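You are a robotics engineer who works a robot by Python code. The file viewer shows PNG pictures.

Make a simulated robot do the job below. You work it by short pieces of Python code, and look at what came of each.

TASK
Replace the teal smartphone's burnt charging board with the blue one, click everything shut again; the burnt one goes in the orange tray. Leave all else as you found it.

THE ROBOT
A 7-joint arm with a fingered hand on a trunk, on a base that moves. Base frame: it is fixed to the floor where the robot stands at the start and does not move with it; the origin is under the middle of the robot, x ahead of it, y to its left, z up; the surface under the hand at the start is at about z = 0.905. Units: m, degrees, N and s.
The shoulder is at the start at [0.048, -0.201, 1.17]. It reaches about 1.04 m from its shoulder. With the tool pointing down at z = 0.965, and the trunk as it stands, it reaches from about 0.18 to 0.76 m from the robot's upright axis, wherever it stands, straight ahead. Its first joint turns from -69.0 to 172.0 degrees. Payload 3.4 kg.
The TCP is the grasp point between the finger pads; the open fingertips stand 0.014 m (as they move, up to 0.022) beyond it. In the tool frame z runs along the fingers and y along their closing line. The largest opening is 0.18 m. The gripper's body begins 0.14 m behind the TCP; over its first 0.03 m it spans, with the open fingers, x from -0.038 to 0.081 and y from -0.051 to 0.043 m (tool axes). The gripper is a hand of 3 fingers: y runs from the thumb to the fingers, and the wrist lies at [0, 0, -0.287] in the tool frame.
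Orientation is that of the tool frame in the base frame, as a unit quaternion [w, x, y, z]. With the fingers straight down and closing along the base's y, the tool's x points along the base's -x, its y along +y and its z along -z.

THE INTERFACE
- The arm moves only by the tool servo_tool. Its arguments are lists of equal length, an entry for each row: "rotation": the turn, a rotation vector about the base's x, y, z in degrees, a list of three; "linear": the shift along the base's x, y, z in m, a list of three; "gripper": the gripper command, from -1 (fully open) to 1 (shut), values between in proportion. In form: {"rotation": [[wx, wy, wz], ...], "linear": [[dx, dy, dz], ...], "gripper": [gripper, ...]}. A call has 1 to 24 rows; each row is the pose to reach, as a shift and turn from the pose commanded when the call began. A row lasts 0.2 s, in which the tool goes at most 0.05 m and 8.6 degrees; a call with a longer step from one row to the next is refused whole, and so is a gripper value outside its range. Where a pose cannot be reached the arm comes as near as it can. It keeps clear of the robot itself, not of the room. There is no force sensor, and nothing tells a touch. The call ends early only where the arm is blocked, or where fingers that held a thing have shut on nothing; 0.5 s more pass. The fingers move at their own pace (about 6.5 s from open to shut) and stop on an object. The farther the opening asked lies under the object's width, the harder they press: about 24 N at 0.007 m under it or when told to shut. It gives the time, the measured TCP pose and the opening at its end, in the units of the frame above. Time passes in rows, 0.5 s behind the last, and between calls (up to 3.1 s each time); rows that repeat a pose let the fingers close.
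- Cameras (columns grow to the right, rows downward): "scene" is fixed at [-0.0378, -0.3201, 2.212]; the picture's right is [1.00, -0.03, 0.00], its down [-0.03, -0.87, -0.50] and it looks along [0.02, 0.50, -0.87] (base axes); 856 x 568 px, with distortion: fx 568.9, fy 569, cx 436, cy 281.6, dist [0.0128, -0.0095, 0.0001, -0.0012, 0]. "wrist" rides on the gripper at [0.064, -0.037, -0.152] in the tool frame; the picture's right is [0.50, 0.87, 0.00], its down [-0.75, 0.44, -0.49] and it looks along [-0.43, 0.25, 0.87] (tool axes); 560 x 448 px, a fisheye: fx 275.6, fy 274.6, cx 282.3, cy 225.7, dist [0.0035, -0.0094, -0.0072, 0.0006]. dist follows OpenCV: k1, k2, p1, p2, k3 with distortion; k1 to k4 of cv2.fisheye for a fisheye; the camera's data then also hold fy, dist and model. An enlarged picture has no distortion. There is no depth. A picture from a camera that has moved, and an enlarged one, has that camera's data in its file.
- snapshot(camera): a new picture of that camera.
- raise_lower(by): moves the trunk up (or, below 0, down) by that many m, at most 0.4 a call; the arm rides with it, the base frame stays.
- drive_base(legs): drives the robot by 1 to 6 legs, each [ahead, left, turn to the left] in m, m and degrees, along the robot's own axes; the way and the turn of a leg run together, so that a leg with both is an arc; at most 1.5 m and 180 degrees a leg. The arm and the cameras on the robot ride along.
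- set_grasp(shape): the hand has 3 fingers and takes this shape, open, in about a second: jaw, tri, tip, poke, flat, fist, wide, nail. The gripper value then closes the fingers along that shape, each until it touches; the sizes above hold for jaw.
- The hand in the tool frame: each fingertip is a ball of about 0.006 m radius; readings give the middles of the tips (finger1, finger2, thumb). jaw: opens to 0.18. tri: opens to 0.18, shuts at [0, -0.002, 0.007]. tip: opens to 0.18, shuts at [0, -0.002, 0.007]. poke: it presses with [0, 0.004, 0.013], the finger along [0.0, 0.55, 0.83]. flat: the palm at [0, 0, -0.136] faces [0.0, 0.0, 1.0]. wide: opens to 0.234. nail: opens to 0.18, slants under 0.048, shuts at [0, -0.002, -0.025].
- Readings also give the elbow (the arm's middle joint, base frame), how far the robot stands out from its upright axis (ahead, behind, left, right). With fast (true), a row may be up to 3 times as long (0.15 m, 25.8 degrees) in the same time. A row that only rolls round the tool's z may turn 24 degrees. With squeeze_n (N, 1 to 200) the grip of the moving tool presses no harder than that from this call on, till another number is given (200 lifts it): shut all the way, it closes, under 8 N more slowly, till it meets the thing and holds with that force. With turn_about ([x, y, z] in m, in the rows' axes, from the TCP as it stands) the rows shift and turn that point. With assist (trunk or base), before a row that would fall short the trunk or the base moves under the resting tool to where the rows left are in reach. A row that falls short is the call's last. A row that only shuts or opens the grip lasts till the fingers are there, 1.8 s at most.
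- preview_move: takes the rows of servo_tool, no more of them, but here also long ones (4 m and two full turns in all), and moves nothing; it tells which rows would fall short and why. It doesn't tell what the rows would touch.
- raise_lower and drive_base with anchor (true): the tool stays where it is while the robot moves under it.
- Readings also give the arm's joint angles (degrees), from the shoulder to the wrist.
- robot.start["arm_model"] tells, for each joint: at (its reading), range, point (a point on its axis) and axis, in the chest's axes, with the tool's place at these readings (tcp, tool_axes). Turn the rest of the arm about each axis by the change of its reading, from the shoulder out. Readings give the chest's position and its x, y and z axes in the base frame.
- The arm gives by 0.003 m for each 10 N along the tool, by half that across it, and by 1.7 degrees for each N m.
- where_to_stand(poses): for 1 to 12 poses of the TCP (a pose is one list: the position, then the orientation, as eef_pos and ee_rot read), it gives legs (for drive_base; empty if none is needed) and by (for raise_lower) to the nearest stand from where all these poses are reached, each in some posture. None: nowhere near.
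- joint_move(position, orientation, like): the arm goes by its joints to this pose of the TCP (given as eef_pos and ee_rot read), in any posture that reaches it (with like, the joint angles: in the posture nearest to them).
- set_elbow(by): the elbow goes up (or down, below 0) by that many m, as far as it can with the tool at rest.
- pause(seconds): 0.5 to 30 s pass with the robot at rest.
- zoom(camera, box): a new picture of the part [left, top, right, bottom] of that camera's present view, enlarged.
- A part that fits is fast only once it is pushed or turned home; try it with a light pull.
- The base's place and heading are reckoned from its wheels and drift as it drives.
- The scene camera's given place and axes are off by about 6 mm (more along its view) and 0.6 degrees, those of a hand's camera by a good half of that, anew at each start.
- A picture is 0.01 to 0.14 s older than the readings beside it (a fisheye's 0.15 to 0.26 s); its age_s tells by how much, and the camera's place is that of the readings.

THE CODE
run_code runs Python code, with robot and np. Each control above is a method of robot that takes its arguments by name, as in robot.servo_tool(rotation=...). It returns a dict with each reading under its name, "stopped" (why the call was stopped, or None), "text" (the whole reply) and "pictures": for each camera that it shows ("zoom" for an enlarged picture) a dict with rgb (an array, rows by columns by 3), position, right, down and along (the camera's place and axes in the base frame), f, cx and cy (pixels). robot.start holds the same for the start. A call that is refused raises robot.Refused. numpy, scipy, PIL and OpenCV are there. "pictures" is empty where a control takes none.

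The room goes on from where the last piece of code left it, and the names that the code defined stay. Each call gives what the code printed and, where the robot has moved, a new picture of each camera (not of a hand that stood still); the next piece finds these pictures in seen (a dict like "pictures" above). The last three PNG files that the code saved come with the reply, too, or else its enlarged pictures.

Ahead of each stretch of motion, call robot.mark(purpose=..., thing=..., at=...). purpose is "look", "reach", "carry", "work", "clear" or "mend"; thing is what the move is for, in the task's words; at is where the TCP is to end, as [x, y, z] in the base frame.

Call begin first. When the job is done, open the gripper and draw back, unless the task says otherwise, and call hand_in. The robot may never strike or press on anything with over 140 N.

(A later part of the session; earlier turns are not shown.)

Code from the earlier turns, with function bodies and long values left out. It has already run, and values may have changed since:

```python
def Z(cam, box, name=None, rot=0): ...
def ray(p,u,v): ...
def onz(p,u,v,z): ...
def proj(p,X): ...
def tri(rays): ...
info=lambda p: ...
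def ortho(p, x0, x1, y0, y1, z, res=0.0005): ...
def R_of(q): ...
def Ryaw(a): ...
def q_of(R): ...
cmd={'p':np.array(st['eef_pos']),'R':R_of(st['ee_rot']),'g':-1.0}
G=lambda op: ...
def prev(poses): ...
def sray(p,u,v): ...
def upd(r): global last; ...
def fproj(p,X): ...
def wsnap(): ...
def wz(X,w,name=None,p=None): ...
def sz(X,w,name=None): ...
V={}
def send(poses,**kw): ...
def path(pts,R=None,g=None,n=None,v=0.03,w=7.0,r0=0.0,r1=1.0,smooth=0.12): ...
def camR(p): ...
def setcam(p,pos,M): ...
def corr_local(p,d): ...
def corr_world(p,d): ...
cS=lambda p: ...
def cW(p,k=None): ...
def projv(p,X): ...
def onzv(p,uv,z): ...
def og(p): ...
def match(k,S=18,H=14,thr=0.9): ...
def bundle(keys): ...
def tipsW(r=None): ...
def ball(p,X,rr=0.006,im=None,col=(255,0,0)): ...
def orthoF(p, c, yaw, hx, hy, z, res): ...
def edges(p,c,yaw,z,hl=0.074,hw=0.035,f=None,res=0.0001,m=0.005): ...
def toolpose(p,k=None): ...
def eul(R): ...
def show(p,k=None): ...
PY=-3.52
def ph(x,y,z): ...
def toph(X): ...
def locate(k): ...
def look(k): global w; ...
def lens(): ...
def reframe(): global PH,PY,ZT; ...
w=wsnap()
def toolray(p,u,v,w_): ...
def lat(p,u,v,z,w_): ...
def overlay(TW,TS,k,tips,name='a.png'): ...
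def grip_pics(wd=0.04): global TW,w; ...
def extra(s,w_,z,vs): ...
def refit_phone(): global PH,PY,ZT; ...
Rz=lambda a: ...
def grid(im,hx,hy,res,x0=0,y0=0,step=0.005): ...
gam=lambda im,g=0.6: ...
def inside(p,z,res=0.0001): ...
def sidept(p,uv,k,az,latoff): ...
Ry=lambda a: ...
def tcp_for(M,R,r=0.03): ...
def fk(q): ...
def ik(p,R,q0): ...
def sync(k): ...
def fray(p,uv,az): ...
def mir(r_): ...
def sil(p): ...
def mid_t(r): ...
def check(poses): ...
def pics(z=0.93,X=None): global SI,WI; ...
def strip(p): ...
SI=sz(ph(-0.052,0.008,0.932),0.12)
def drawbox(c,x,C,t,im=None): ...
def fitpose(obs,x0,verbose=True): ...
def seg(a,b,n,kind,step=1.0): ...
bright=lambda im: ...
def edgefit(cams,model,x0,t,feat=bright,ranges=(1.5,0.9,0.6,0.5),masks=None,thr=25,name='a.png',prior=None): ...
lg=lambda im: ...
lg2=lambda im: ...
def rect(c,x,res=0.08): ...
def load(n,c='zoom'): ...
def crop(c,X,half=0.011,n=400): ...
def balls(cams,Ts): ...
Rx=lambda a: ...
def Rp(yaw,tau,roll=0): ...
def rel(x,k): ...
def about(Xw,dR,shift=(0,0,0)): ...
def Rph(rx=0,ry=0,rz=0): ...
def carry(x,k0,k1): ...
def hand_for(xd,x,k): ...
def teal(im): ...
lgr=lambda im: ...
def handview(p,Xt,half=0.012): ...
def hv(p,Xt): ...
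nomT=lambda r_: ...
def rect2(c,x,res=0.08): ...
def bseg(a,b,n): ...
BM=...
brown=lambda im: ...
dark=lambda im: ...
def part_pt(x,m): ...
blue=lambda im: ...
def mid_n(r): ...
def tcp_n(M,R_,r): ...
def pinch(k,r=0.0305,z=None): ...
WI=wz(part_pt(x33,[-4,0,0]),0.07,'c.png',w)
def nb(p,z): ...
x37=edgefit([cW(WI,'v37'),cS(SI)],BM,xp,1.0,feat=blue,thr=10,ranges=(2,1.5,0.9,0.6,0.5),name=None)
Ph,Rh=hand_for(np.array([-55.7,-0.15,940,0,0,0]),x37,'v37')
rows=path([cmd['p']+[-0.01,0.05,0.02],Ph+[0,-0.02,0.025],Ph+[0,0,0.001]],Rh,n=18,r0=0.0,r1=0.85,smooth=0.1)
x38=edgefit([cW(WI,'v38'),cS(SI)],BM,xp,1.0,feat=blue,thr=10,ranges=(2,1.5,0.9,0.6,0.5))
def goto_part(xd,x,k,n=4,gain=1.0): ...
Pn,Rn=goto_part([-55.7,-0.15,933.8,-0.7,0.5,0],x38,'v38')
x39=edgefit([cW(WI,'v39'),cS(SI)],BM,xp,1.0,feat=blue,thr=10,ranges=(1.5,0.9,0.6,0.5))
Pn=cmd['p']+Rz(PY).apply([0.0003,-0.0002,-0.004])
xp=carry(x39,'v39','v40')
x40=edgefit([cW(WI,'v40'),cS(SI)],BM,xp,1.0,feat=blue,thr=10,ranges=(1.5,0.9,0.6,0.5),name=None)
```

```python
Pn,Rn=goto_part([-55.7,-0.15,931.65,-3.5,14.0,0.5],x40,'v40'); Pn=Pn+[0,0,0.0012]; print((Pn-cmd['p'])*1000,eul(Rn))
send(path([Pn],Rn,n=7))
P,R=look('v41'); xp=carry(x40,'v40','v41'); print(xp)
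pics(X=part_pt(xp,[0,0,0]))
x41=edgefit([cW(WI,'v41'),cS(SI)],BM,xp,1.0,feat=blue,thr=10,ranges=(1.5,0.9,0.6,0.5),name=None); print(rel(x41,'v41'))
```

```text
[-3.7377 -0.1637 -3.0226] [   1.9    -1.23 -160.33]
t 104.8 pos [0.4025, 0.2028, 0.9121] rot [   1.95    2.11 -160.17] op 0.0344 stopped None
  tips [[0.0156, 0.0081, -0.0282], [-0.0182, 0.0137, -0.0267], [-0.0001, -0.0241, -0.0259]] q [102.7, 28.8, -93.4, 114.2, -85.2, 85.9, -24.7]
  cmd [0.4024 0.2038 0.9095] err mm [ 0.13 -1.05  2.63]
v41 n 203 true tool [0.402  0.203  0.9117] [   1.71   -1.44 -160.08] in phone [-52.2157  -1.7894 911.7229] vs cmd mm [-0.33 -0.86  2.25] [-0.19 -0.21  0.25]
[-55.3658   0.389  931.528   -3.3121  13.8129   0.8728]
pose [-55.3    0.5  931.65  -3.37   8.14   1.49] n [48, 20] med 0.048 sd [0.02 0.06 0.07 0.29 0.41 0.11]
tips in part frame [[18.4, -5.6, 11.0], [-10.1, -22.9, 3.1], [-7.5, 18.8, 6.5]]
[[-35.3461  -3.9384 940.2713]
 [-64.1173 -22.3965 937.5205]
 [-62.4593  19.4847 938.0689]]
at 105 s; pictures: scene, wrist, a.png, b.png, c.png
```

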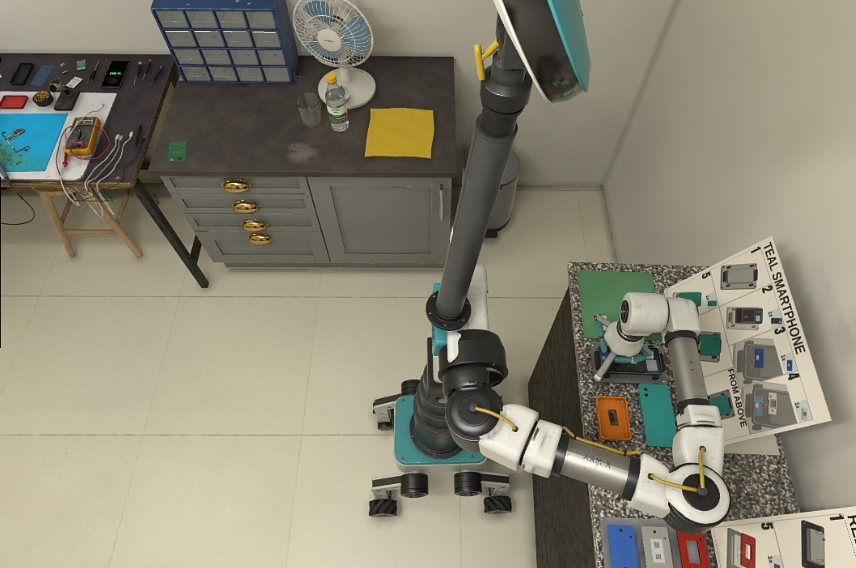

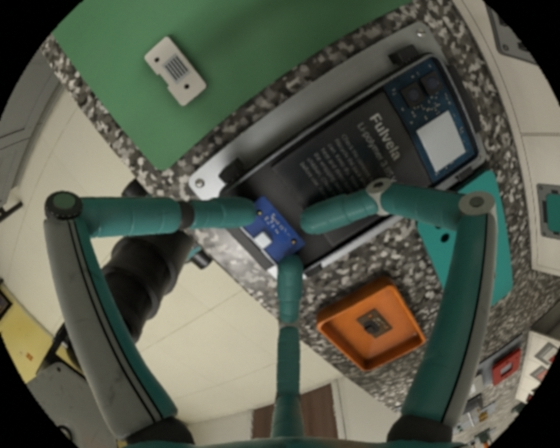

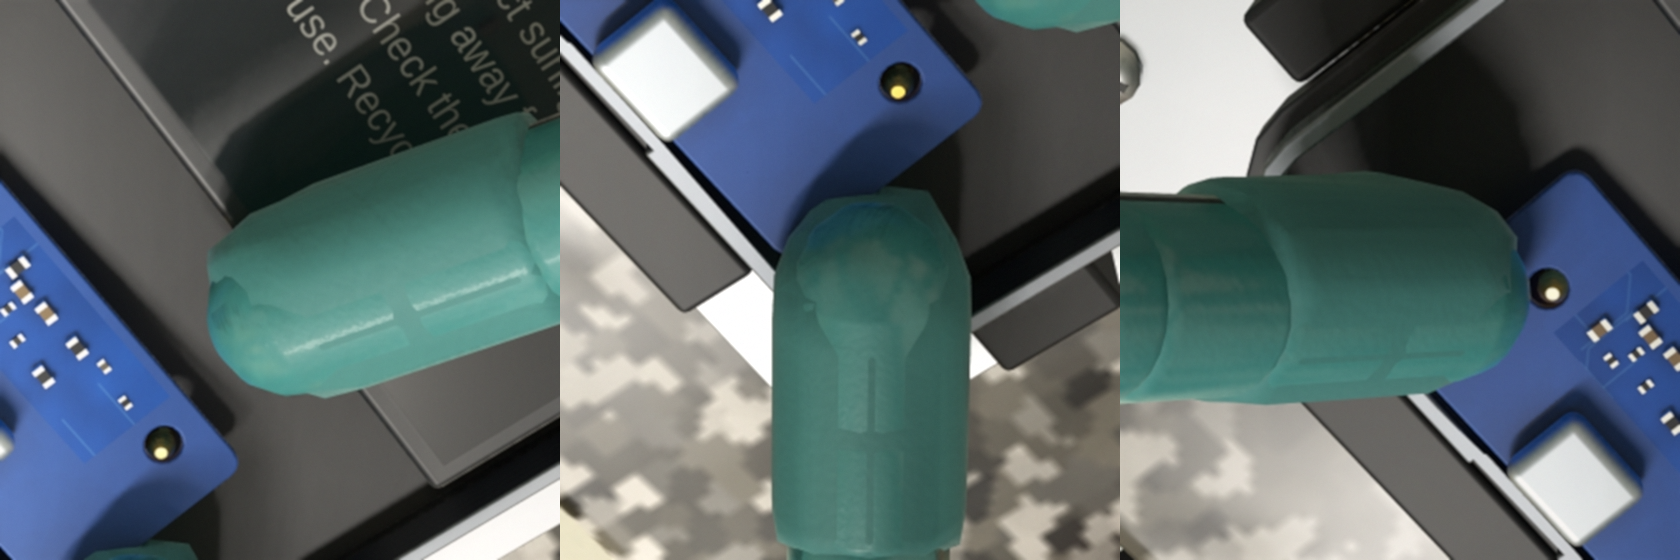

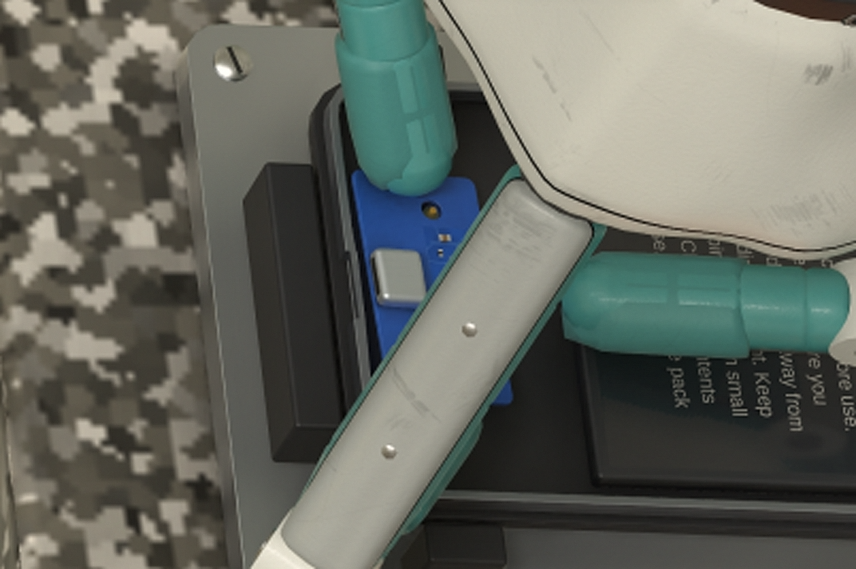

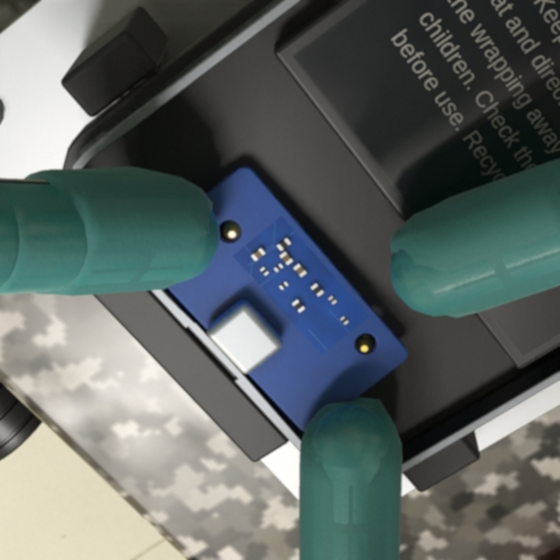

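```python
Xo=part_pt(x41,[0,0,0])
Pn,Rn=about(Xo,Rph(0,0,0.5),(0.0004,-0.0006,0))
send(path([Pn],Rn,g=G(0.035),n=3))
P,R=look('v42')
pics(X=part_pt(x41,[0,0,0]))
x42=edgefit([cW(WI,'v42'),cS(SI)],BM,x41+[-0.3,-0.4,-0.3,0,2,-1],1.0,feat=blue,thr=10,ranges=(2,1.5,0.9,0.6,0.5),name=None); print(rel(x42,'v42'))
```

```text
t 106.0 pos [0.4037, 0.2019, 0.9125] rot [   1.78    2.11 -159.47] op 0.0357 stopped None
  tips [[0.0194, 0.0121, -0.0248], [-0.0192, 0.0134, -0.0259], [-0.0006, -0.0247, -0.0246]] q [102.7, 28.9, -93.3, 113.9, -85.0, 86.0, -25.7]
  cmd [0.4027 0.2033 0.9095] err mm [ 0.95 -1.35  3.03]
v42 n 191 true tool [0.4032 0.2026 0.9124] [   1.63   -0.99 -159.54] in phone [-51.034   -2.1369 912.3762] vs cmd mm [ 0.45 -0.69  2.9 ] [-0.28  0.22  0.29]
pose [-55.14   0.36 930.99  -3.25   9.47  -0.38] n [47, 26] med 0.05 sd [0.02 0.06 0.07 0.29 0.4  0.11]
tips in part frame [[25.0, -6.9, 10.3], [-9.2, -23.6, 3.7], [-7.9, 18.7, 6.3]]
[[-28.7841  -6.0858 937.4193]
 [-63.5672 -22.9082 937.4855]
 [-61.9612  19.479  937.4552]]
at 106 s; pictures: scene, wrist, a.png, b.png, c.png
```

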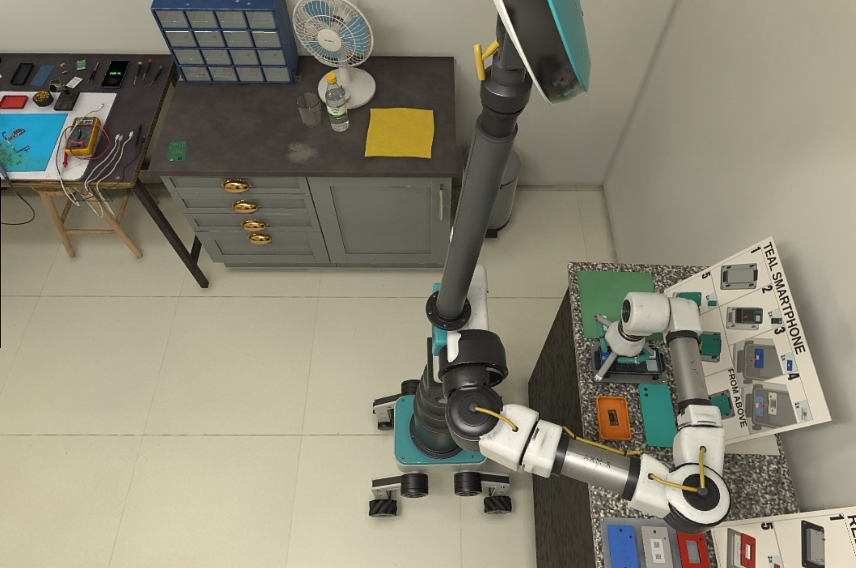

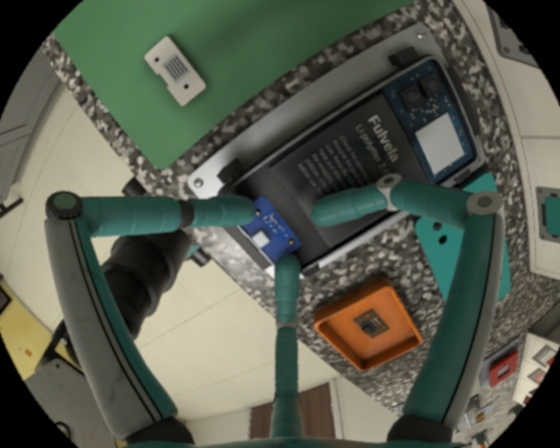

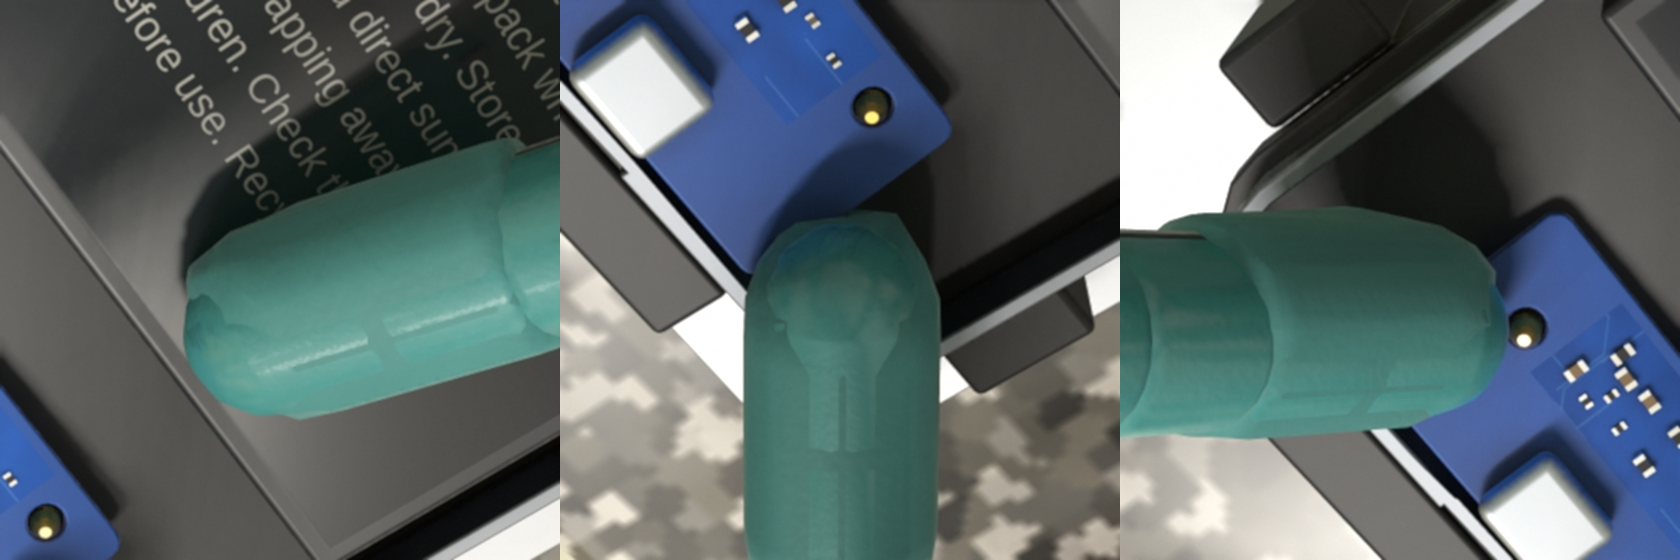

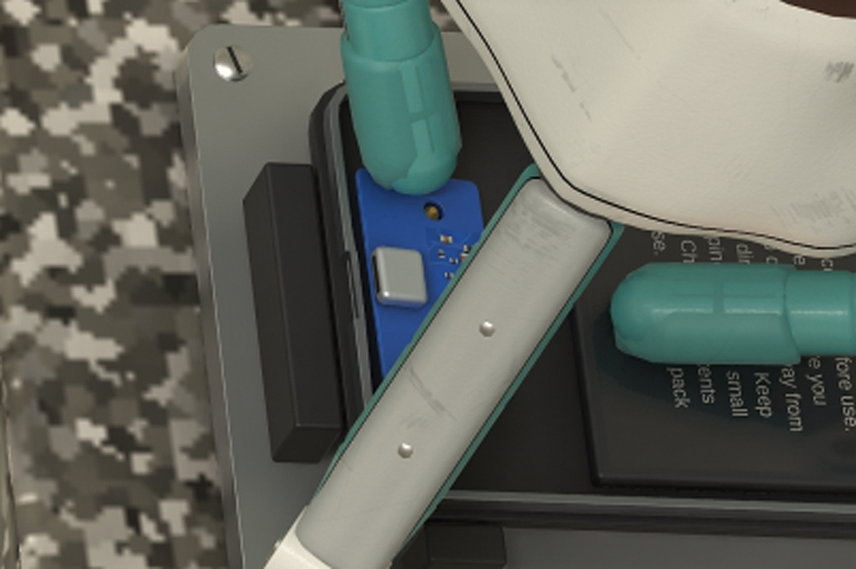

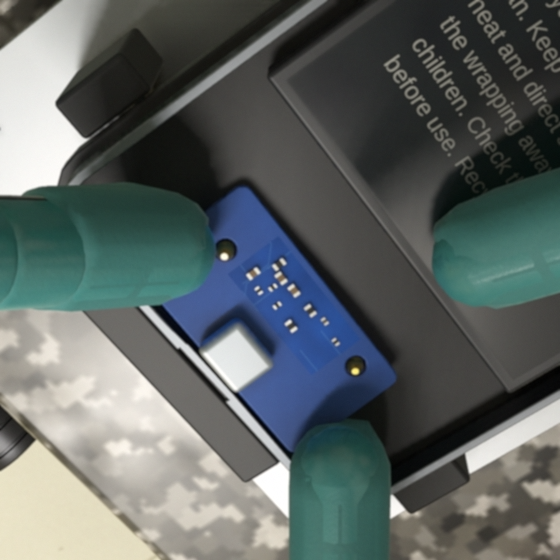

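```python
Xo=part_pt(x42,[0,0,0])
Pn,Rn=about(Xo,Rph(0,0,1.0),(0.002,0.0008,0.0003))
robot.mark(purpose='carry',thing='blue charging board',at=Pn.tolist())
rows=path([Pn],Rn,n=3)
rows=[(p,R_,G(o)) for (p,R_,_),o in zip(rows,(0.039,0.0435,0.048))]
send(rows)
P,R=look('v43')
pics(X=part_pt(x42,[0,0,0]))
x43=edgefit([cW(WI,'v43'),cS(SI)],BM,[-55.7,-0.15,929.3,0,1,0],1.0,feat=blue,thr=10,ranges=(2,1.5,0.9,0.6,0.5),name=None); print(rel(x43,'v43'))
```

```text
t 107.2 pos [0.4069, 0.2044, 0.9124] rot [   2.1     1.78 -159.  ] op 0.0481 stopped None
  tips [[0.0296, 0.0165, -0.0247], [-0.0273, 0.0128, -0.0262], [-0.0001, -0.0308, -0.025]] q [102.8, 28.6, -93.3, 113.4, -85.1, 86.2, -26.3]
  cmd [0.4048 0.204  0.9098] err mm [2.07 0.41 2.63]
v43 n 168 true tool [0.4066 0.2045 0.9131] [   1.46   -1.2  -158.98] in phone [-47.7032   0.0494 913.1152] vs cmd mm [1.82 0.56 3.34] [-0.47 -0.02 -0.15]
pose [-55.73   0.27 931.32  -7.19   1.04  -1.37] n [64, 39] med 0.091 sd [0.03 0.07 0.08 0.38 0.47 0.14]
tips in part frame [[41.3, -3.6, 7.4], [-11.6, -24.8, 3.7], [-6.1, 25.9, 10.5]]
[[-14.4136  -3.398  938.3821]
 [-67.7638 -23.5799 938.3104]
 [-61.0212  27.3779 938.5992]]
at 107 s; pictures: scene, wrist, a.png, b.png, c.png
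```

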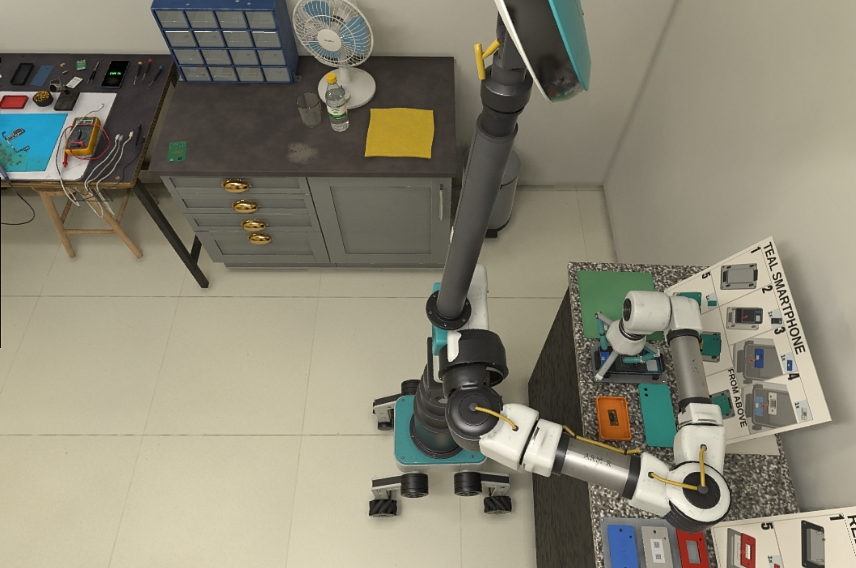

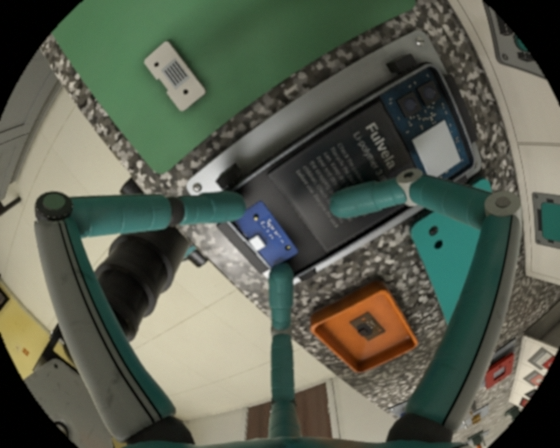

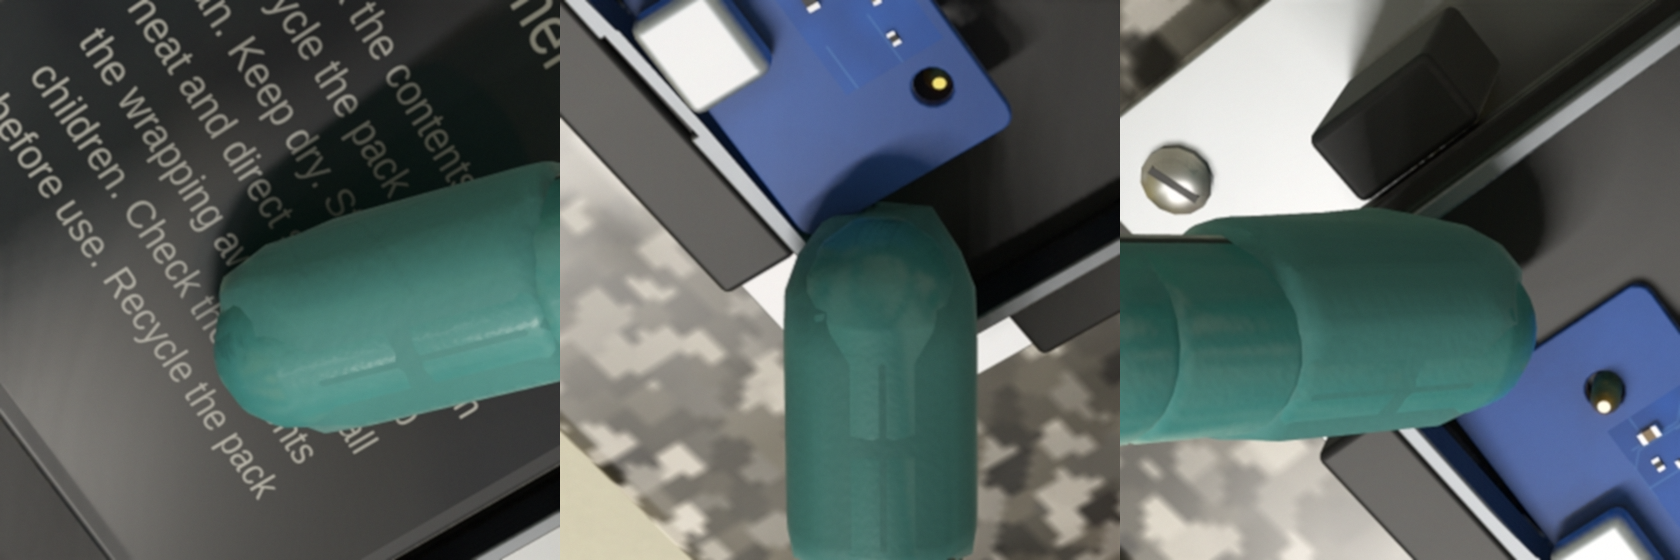

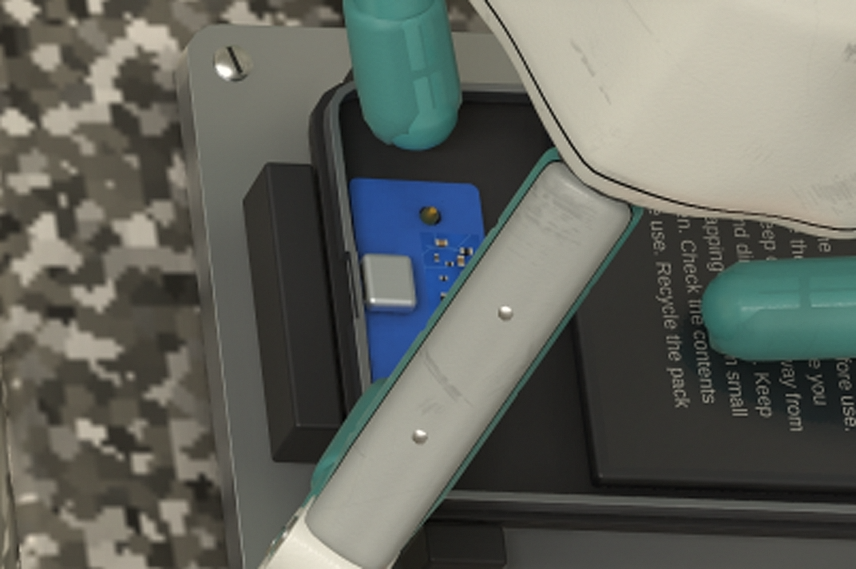

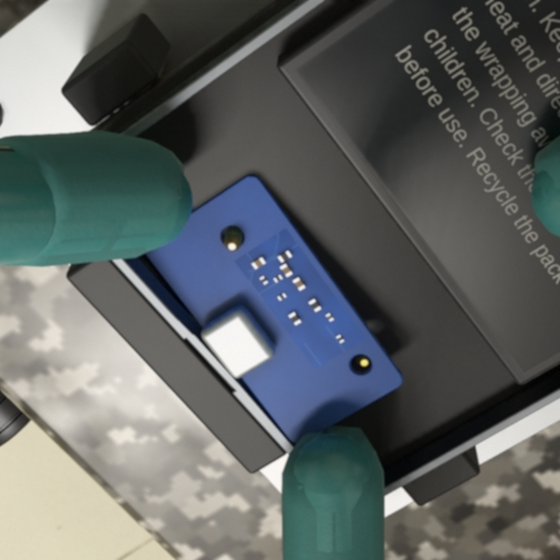

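```python
Pn=cmd['p']+Rz(PY).apply([0.0006,-0.003,0])
send(path([Pn],n=3))
P,R=look('v44')
pics(X=part_pt(x42,[0,0,0]))
x44=edgefit([cW(WI,'v44'),cS(SI)],BM,[-55.7,-0.15,930,-3,1,0],1.0,feat=blue,thr=10,ranges=(2,1.5,0.9,0.6,0.5),name=None); print(rel(x44,'v44'))
```

```text
t 108.4 pos [0.4068, 0.2025, 0.914] rot [   1.78    1.94 -158.78] op 0.0483 stopped None
  tips [[0.0254, 0.0153, -0.0242], [-0.0276, 0.0138, -0.0251], [-0.0001, -0.0308, -0.025]] q [102.7, 29.2, -93.2, 113.5, -84.9, 86.1, -27.1]
  cmd [0.4052 0.201  0.9098] err mm [1.55 1.54 4.23]
v44 n 173 true tool [0.4065 0.2025 0.9141] [   1.62   -0.97 -158.82] in phone [-47.7373  -2.0488 914.1015] vs cmd mm [1.24 1.49 4.33] [-0.31  0.21  0.01]
pose [-55.54   0.1  928.72   0.02   1.15  -0.88] n [72, 37] med 0.036 sd [0.02 0.03 0.04 0.19 0.28 0.08]
tips in part frame [[36.8, -5.6, 10.7], [-11.7, -27.1, 9.3], [-6.1, 25.0, 10.9]]
[[-18.6434  -6.1068 938.6366]
 [-67.4653 -26.8019 938.1909]
 [-61.0269  25.1756 939.7115]]
at 108 s; pictures: scene, wrist, a.png, b.png, c.png
```

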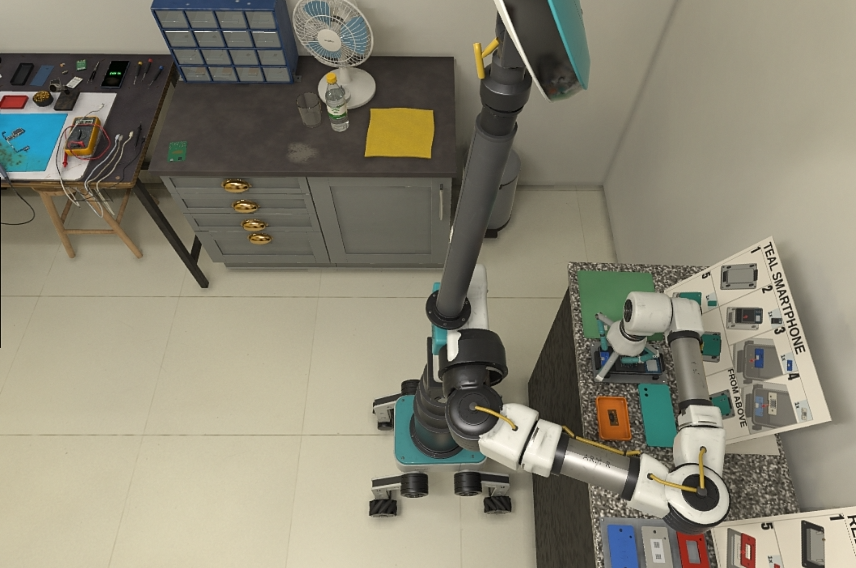

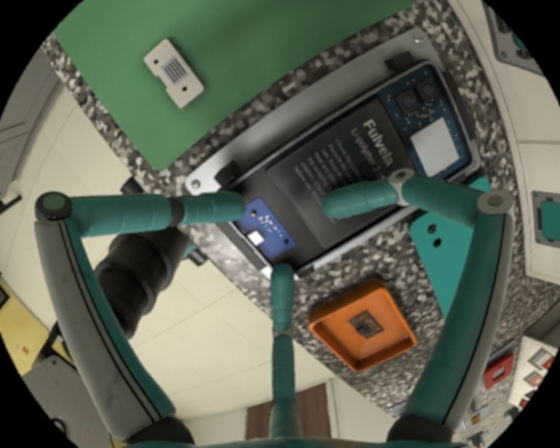

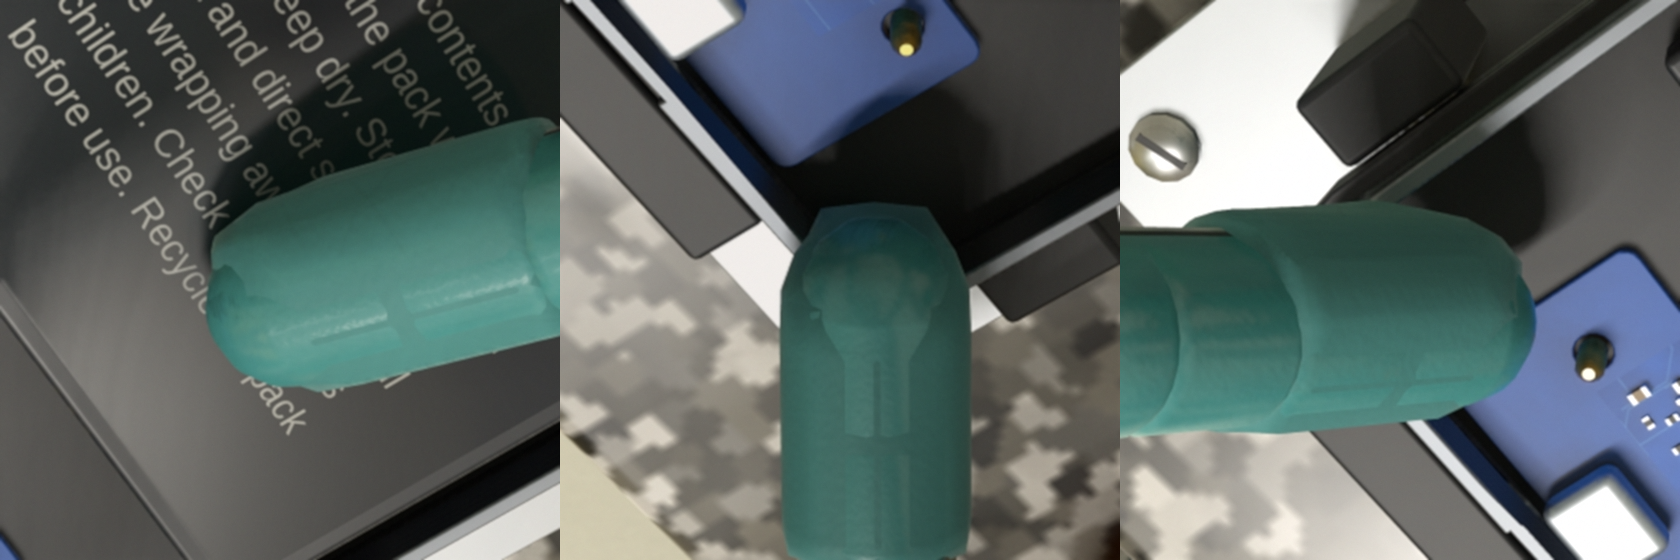

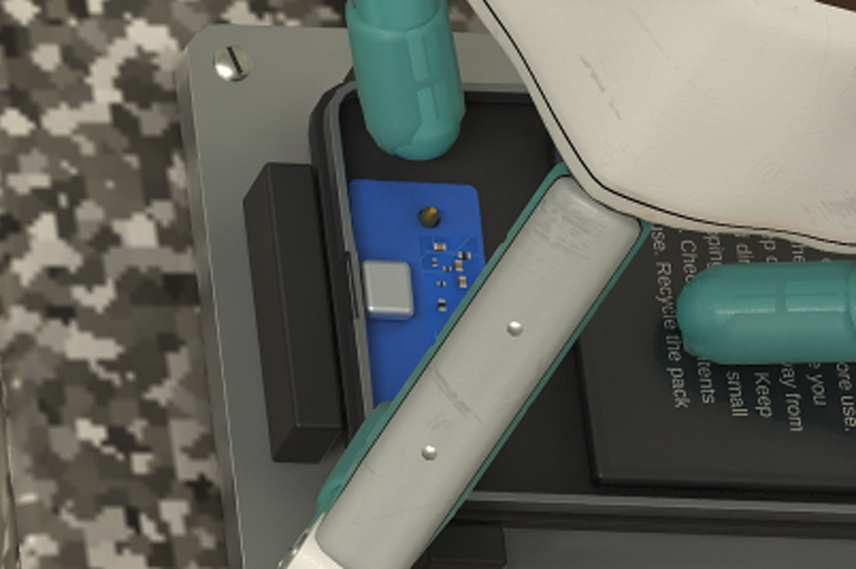

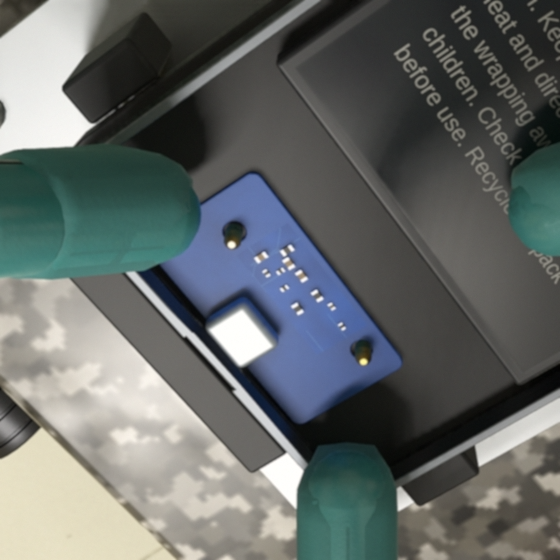

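```python
Rq=Rp(PY-5.6,15); rq=0.0206
Mq=lambda z: ph(-0.0562,-0.00015,z)
Pup=cmd['p']+[0,0,0.066]
robot.mark(purpose='clear',thing='blue charging board',at=Pup.tolist())
send(path([Pup],Rq,n=7,r0=0.3))
upd(robot.set_grasp(shape='jaw')); cmd['g']=-1
S_loose=Z('scene',[588,342,636,378],'b.png')
P,R=look('v45'); W45=wz(ph(-0.058,0,0.929),0.06,'c.png',w)
x45=edgefit([cW(W45,'v45'),cS(S_loose)],BM,x44,1.0,feat=blue,thr=10)
print(tcp_for(Mq(0.941),Rq,rq))
```

```text
t 110.4 pos [0.4074, 0.1981, 0.9751] rot [  19.9    -7.44 -157.73] op 0.0484 stopped None
  tips [[0.0263, 0.0157, -0.0252], [-0.0274, 0.0143, -0.0249], [-0.0001, -0.0308, -0.025]] q [112.1, 25.1, -90.5, 120.6, -88.3, 92.1, -15.9]
  cmd [0.4052 0.201  0.9758] err mm [ 2.15 -2.86 -0.67]
t 111.3 pos [0.4072, 0.1982, 0.975] rot [  19.73   -7.28 -157.64] op 0.1773 stopped None
  tips [[0.084, 0.0482, 0.0072], [-0.083, 0.048, 0.0076], [0.0001, -0.0938, 0.0078]] q [112.1, 25.1, -90.5, 120.6, -88.2, 92.1, -16.0]
v45 n 357 true tool [0.4058 0.1994 0.9753] [  -2.67  -14.73 -159.27] in phone [-48.2236  -5.1656 975.281 ] vs cmd mm [ 0.57 -1.59 -0.49] [-0.26  0.08  0.07]
pose [-55.52   0.06 928.46  -0.18  -0.34  -0.94] n [83, 48] med 0.049 sd [0.02 0.02 0.06 0.22 0.53 0.08]
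[0.4062 0.2036 0.9504]
at 111 s; pictures: scene, wrist, b.png, c.png, a.png
```

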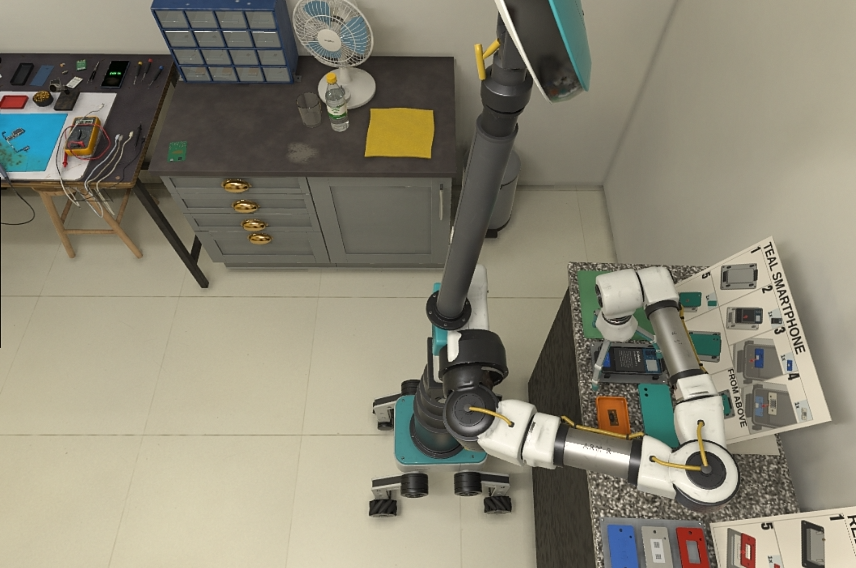

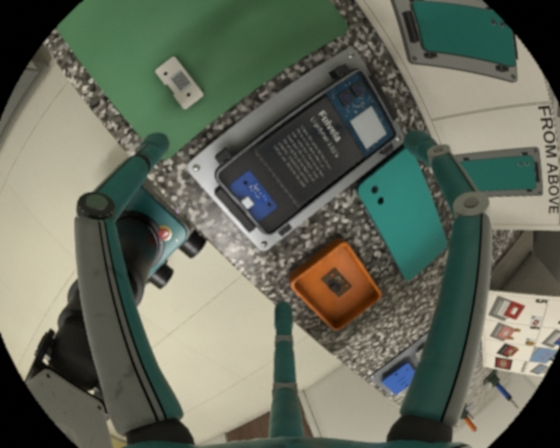

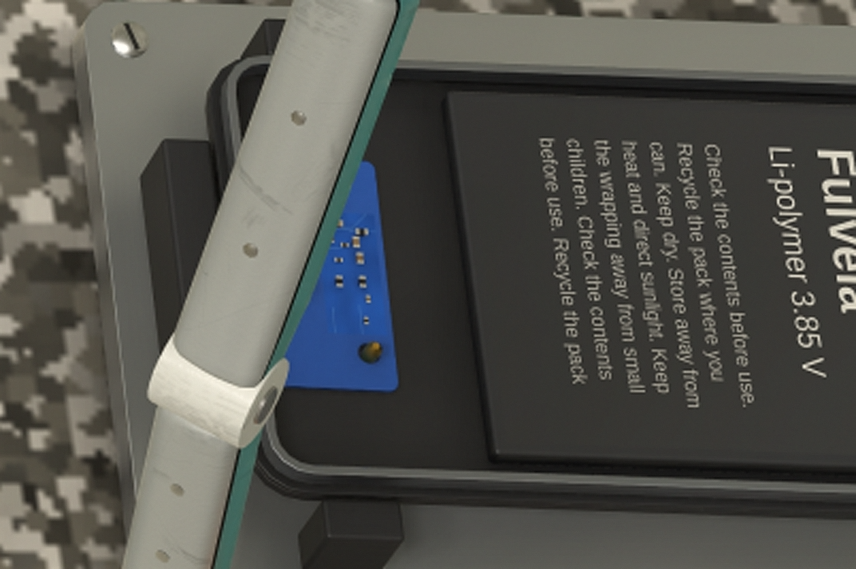

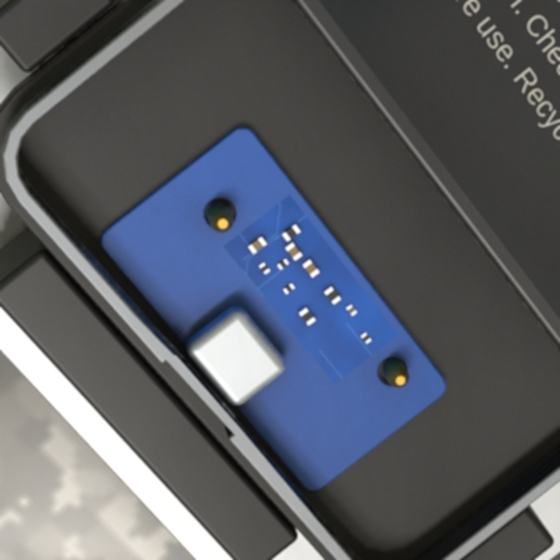

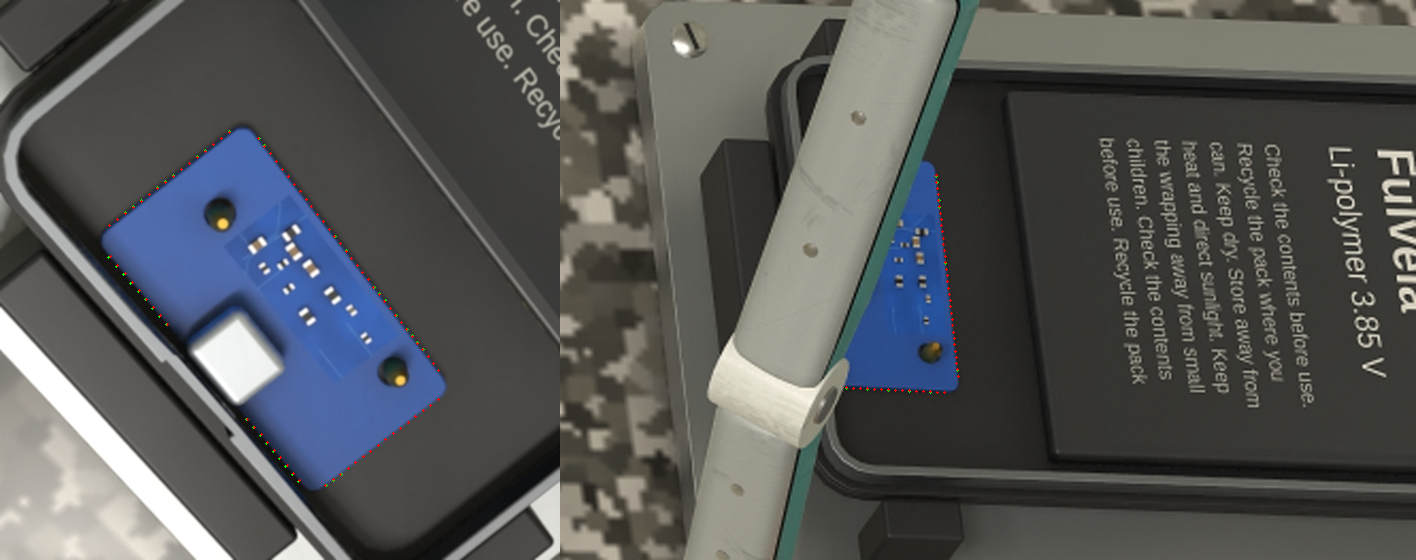

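```python
Pq=tcp_for(Mq(0.9435),Rq,rq)+[-0.0003,0.0012,0]
robot.mark(purpose='reach',thing='blue charging board',at=Pq.tolist())
p0=cmd['p'].copy()
send([(p0+(Pq-p0)*(i/24),Rq,G(0.0284)) for i in range(1,25)],squeeze_n=40)
P,R=look('v46'); pinch('v46',rq); pics(z=0.93)
```

```text
t 116.4 pos [0.4065, 0.203, 0.9534] rot [  19.73   -7.28 -157.64] op 0.0278 stopped None
  tips [[0.0174, 0.0096, 0.0074], [-0.0185, 0.01, 0.0074], [-0.0002, -0.0201, 0.007]] q [110.1, 24.1, -92.1, 120.9, -90.9, 90.9, -14.6]
  cmd [0.4059 0.2048 0.9529] err mm [ 0.61 -1.78  0.47]
v46 n 150 true tool [0.4059 0.2037 0.9533] [  -2.62  -14.76 -159.26] in phone [-48.4322  -0.8532 953.2914] vs cmd mm [-0.02 -1.09  0.36] [-0.21  0.05  0.08]
nominal tips [[-26.8, -2.9, 951.9], [-58.3, -17.9, 943.9], [-54.8, 17.6, 943.8]]
read tips [[-27.4, -2.5, 951.3], [-58.9, -17.9, 943.4], [-54.8, 17.1, 943.8]]
at 116 s; pictures: scene, wrist, a.png, b.png, c.png
```

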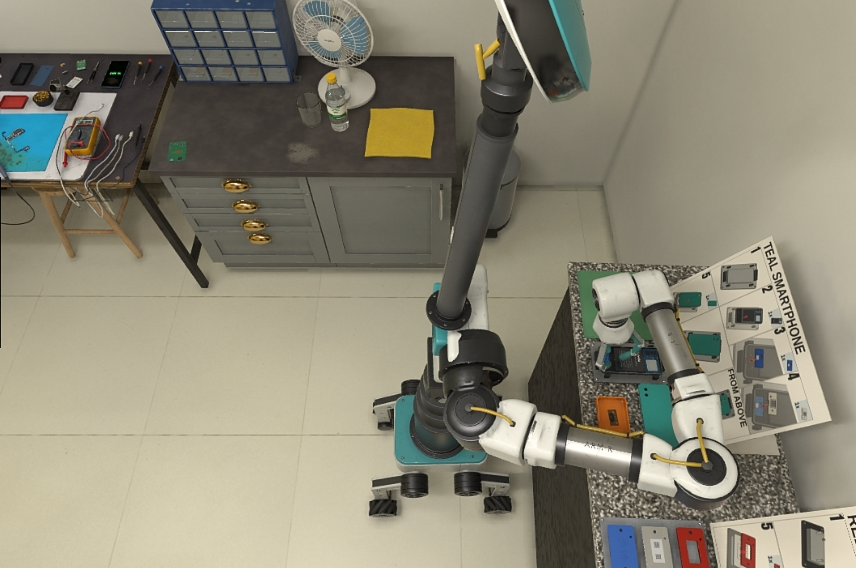

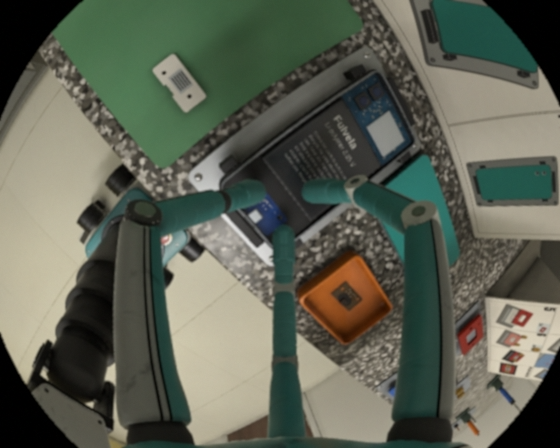

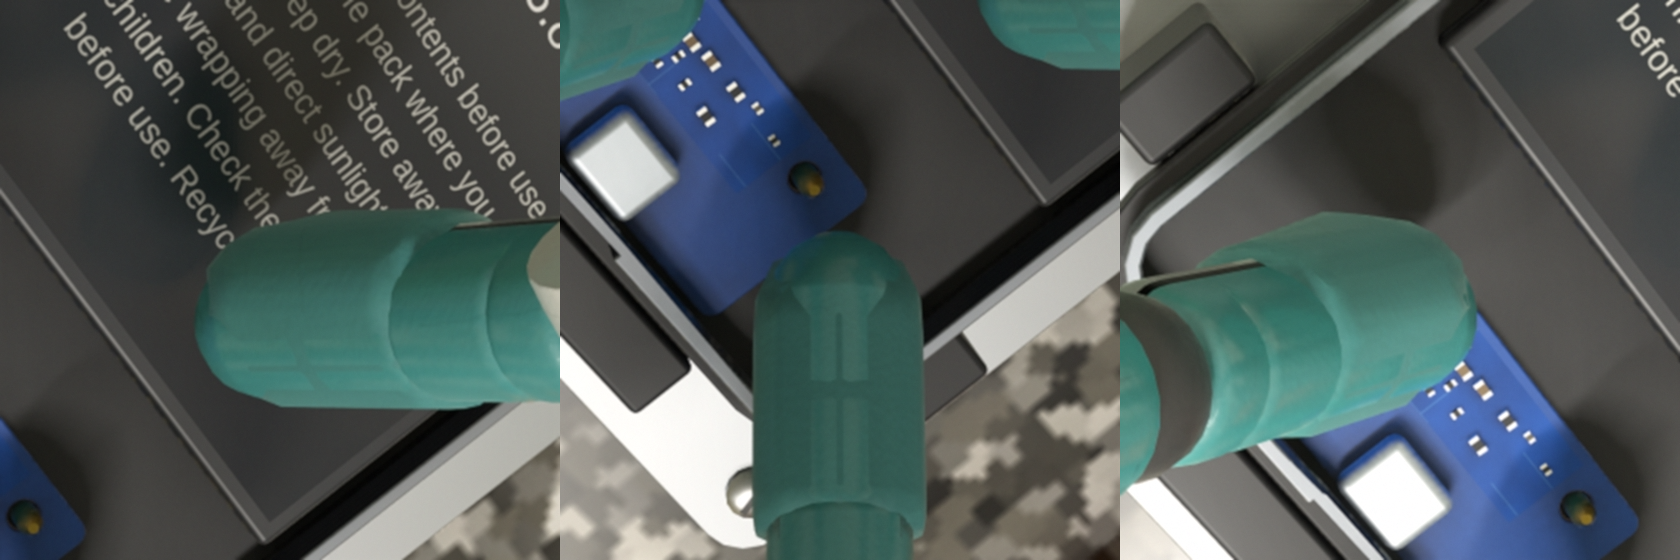

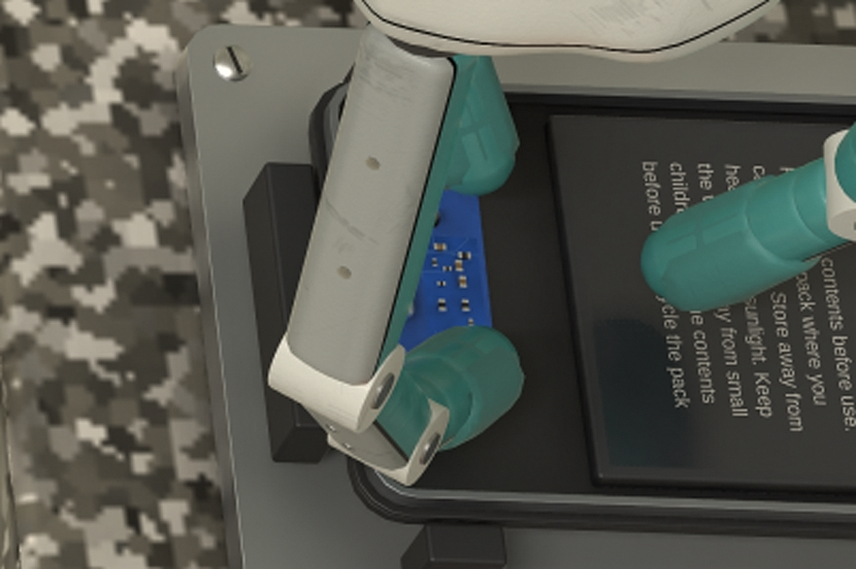

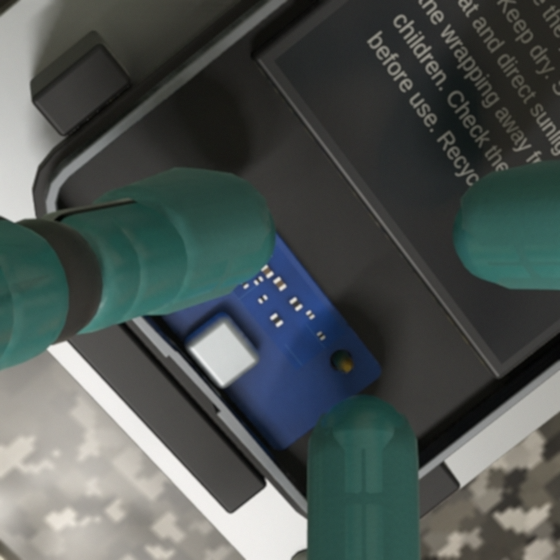

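```python
Pn=cmd['p']+Rz(PY).apply([0.0003,0,-0.0125])
robot.mark(purpose='work',thing='blue charging board',at=Pn.tolist())
send(path([Pn],n=6))
P,R=look('v47'); pinch('v47',rq); pics(z=0.93)
x47=edgefit([cW(WI,'v47'),cS(SI)],BM,x45,1.0,feat=blue,thr=10,prior=[1,1,2,2,2,2],name=None)
```

```text
t 118.2 pos [0.4077, 0.2035, 0.9449] rot [  19.9    -6.96 -157.75] op 0.0282 stopped None
  tips [[0.0174, 0.0096, 0.0074], [-0.0165, 0.0112, 0.0078], [0.0, -0.019, 0.0071]] q [109.9, 24.2, -93.2, 121.1, -91.7, 89.7, -14.4]
  cmd [0.4062 0.2048 0.9404] err mm [ 1.51 -1.26  4.47]
v47 n 158 true tool [0.4062 0.2043 0.9449] [  -2.34  -14.82 -159.27] in phone [-48.1468  -0.2524 944.8918] vs cmd mm [-0.   -0.49  4.46] [ 0.07 -0.01  0.07]
nominal tips [[-26.5, -2.3, 943.5], [-58.0, -17.2, 935.4], [-54.5, 18.3, 935.5]]
read tips [[-27.1, -1.9, 942.9], [-56.2, -17.5, 935.1], [-53.9, 16.8, 935.6]]
pose [-55.44   0.84 928.99   0.03   5.7   -0.73] n [39, 20] med 0.034 sd [0.06 0.55 0.36 0.66 3.91 0.15]
at 118 s; pictures: scene, wrist, a.png, b.png, c.png
```

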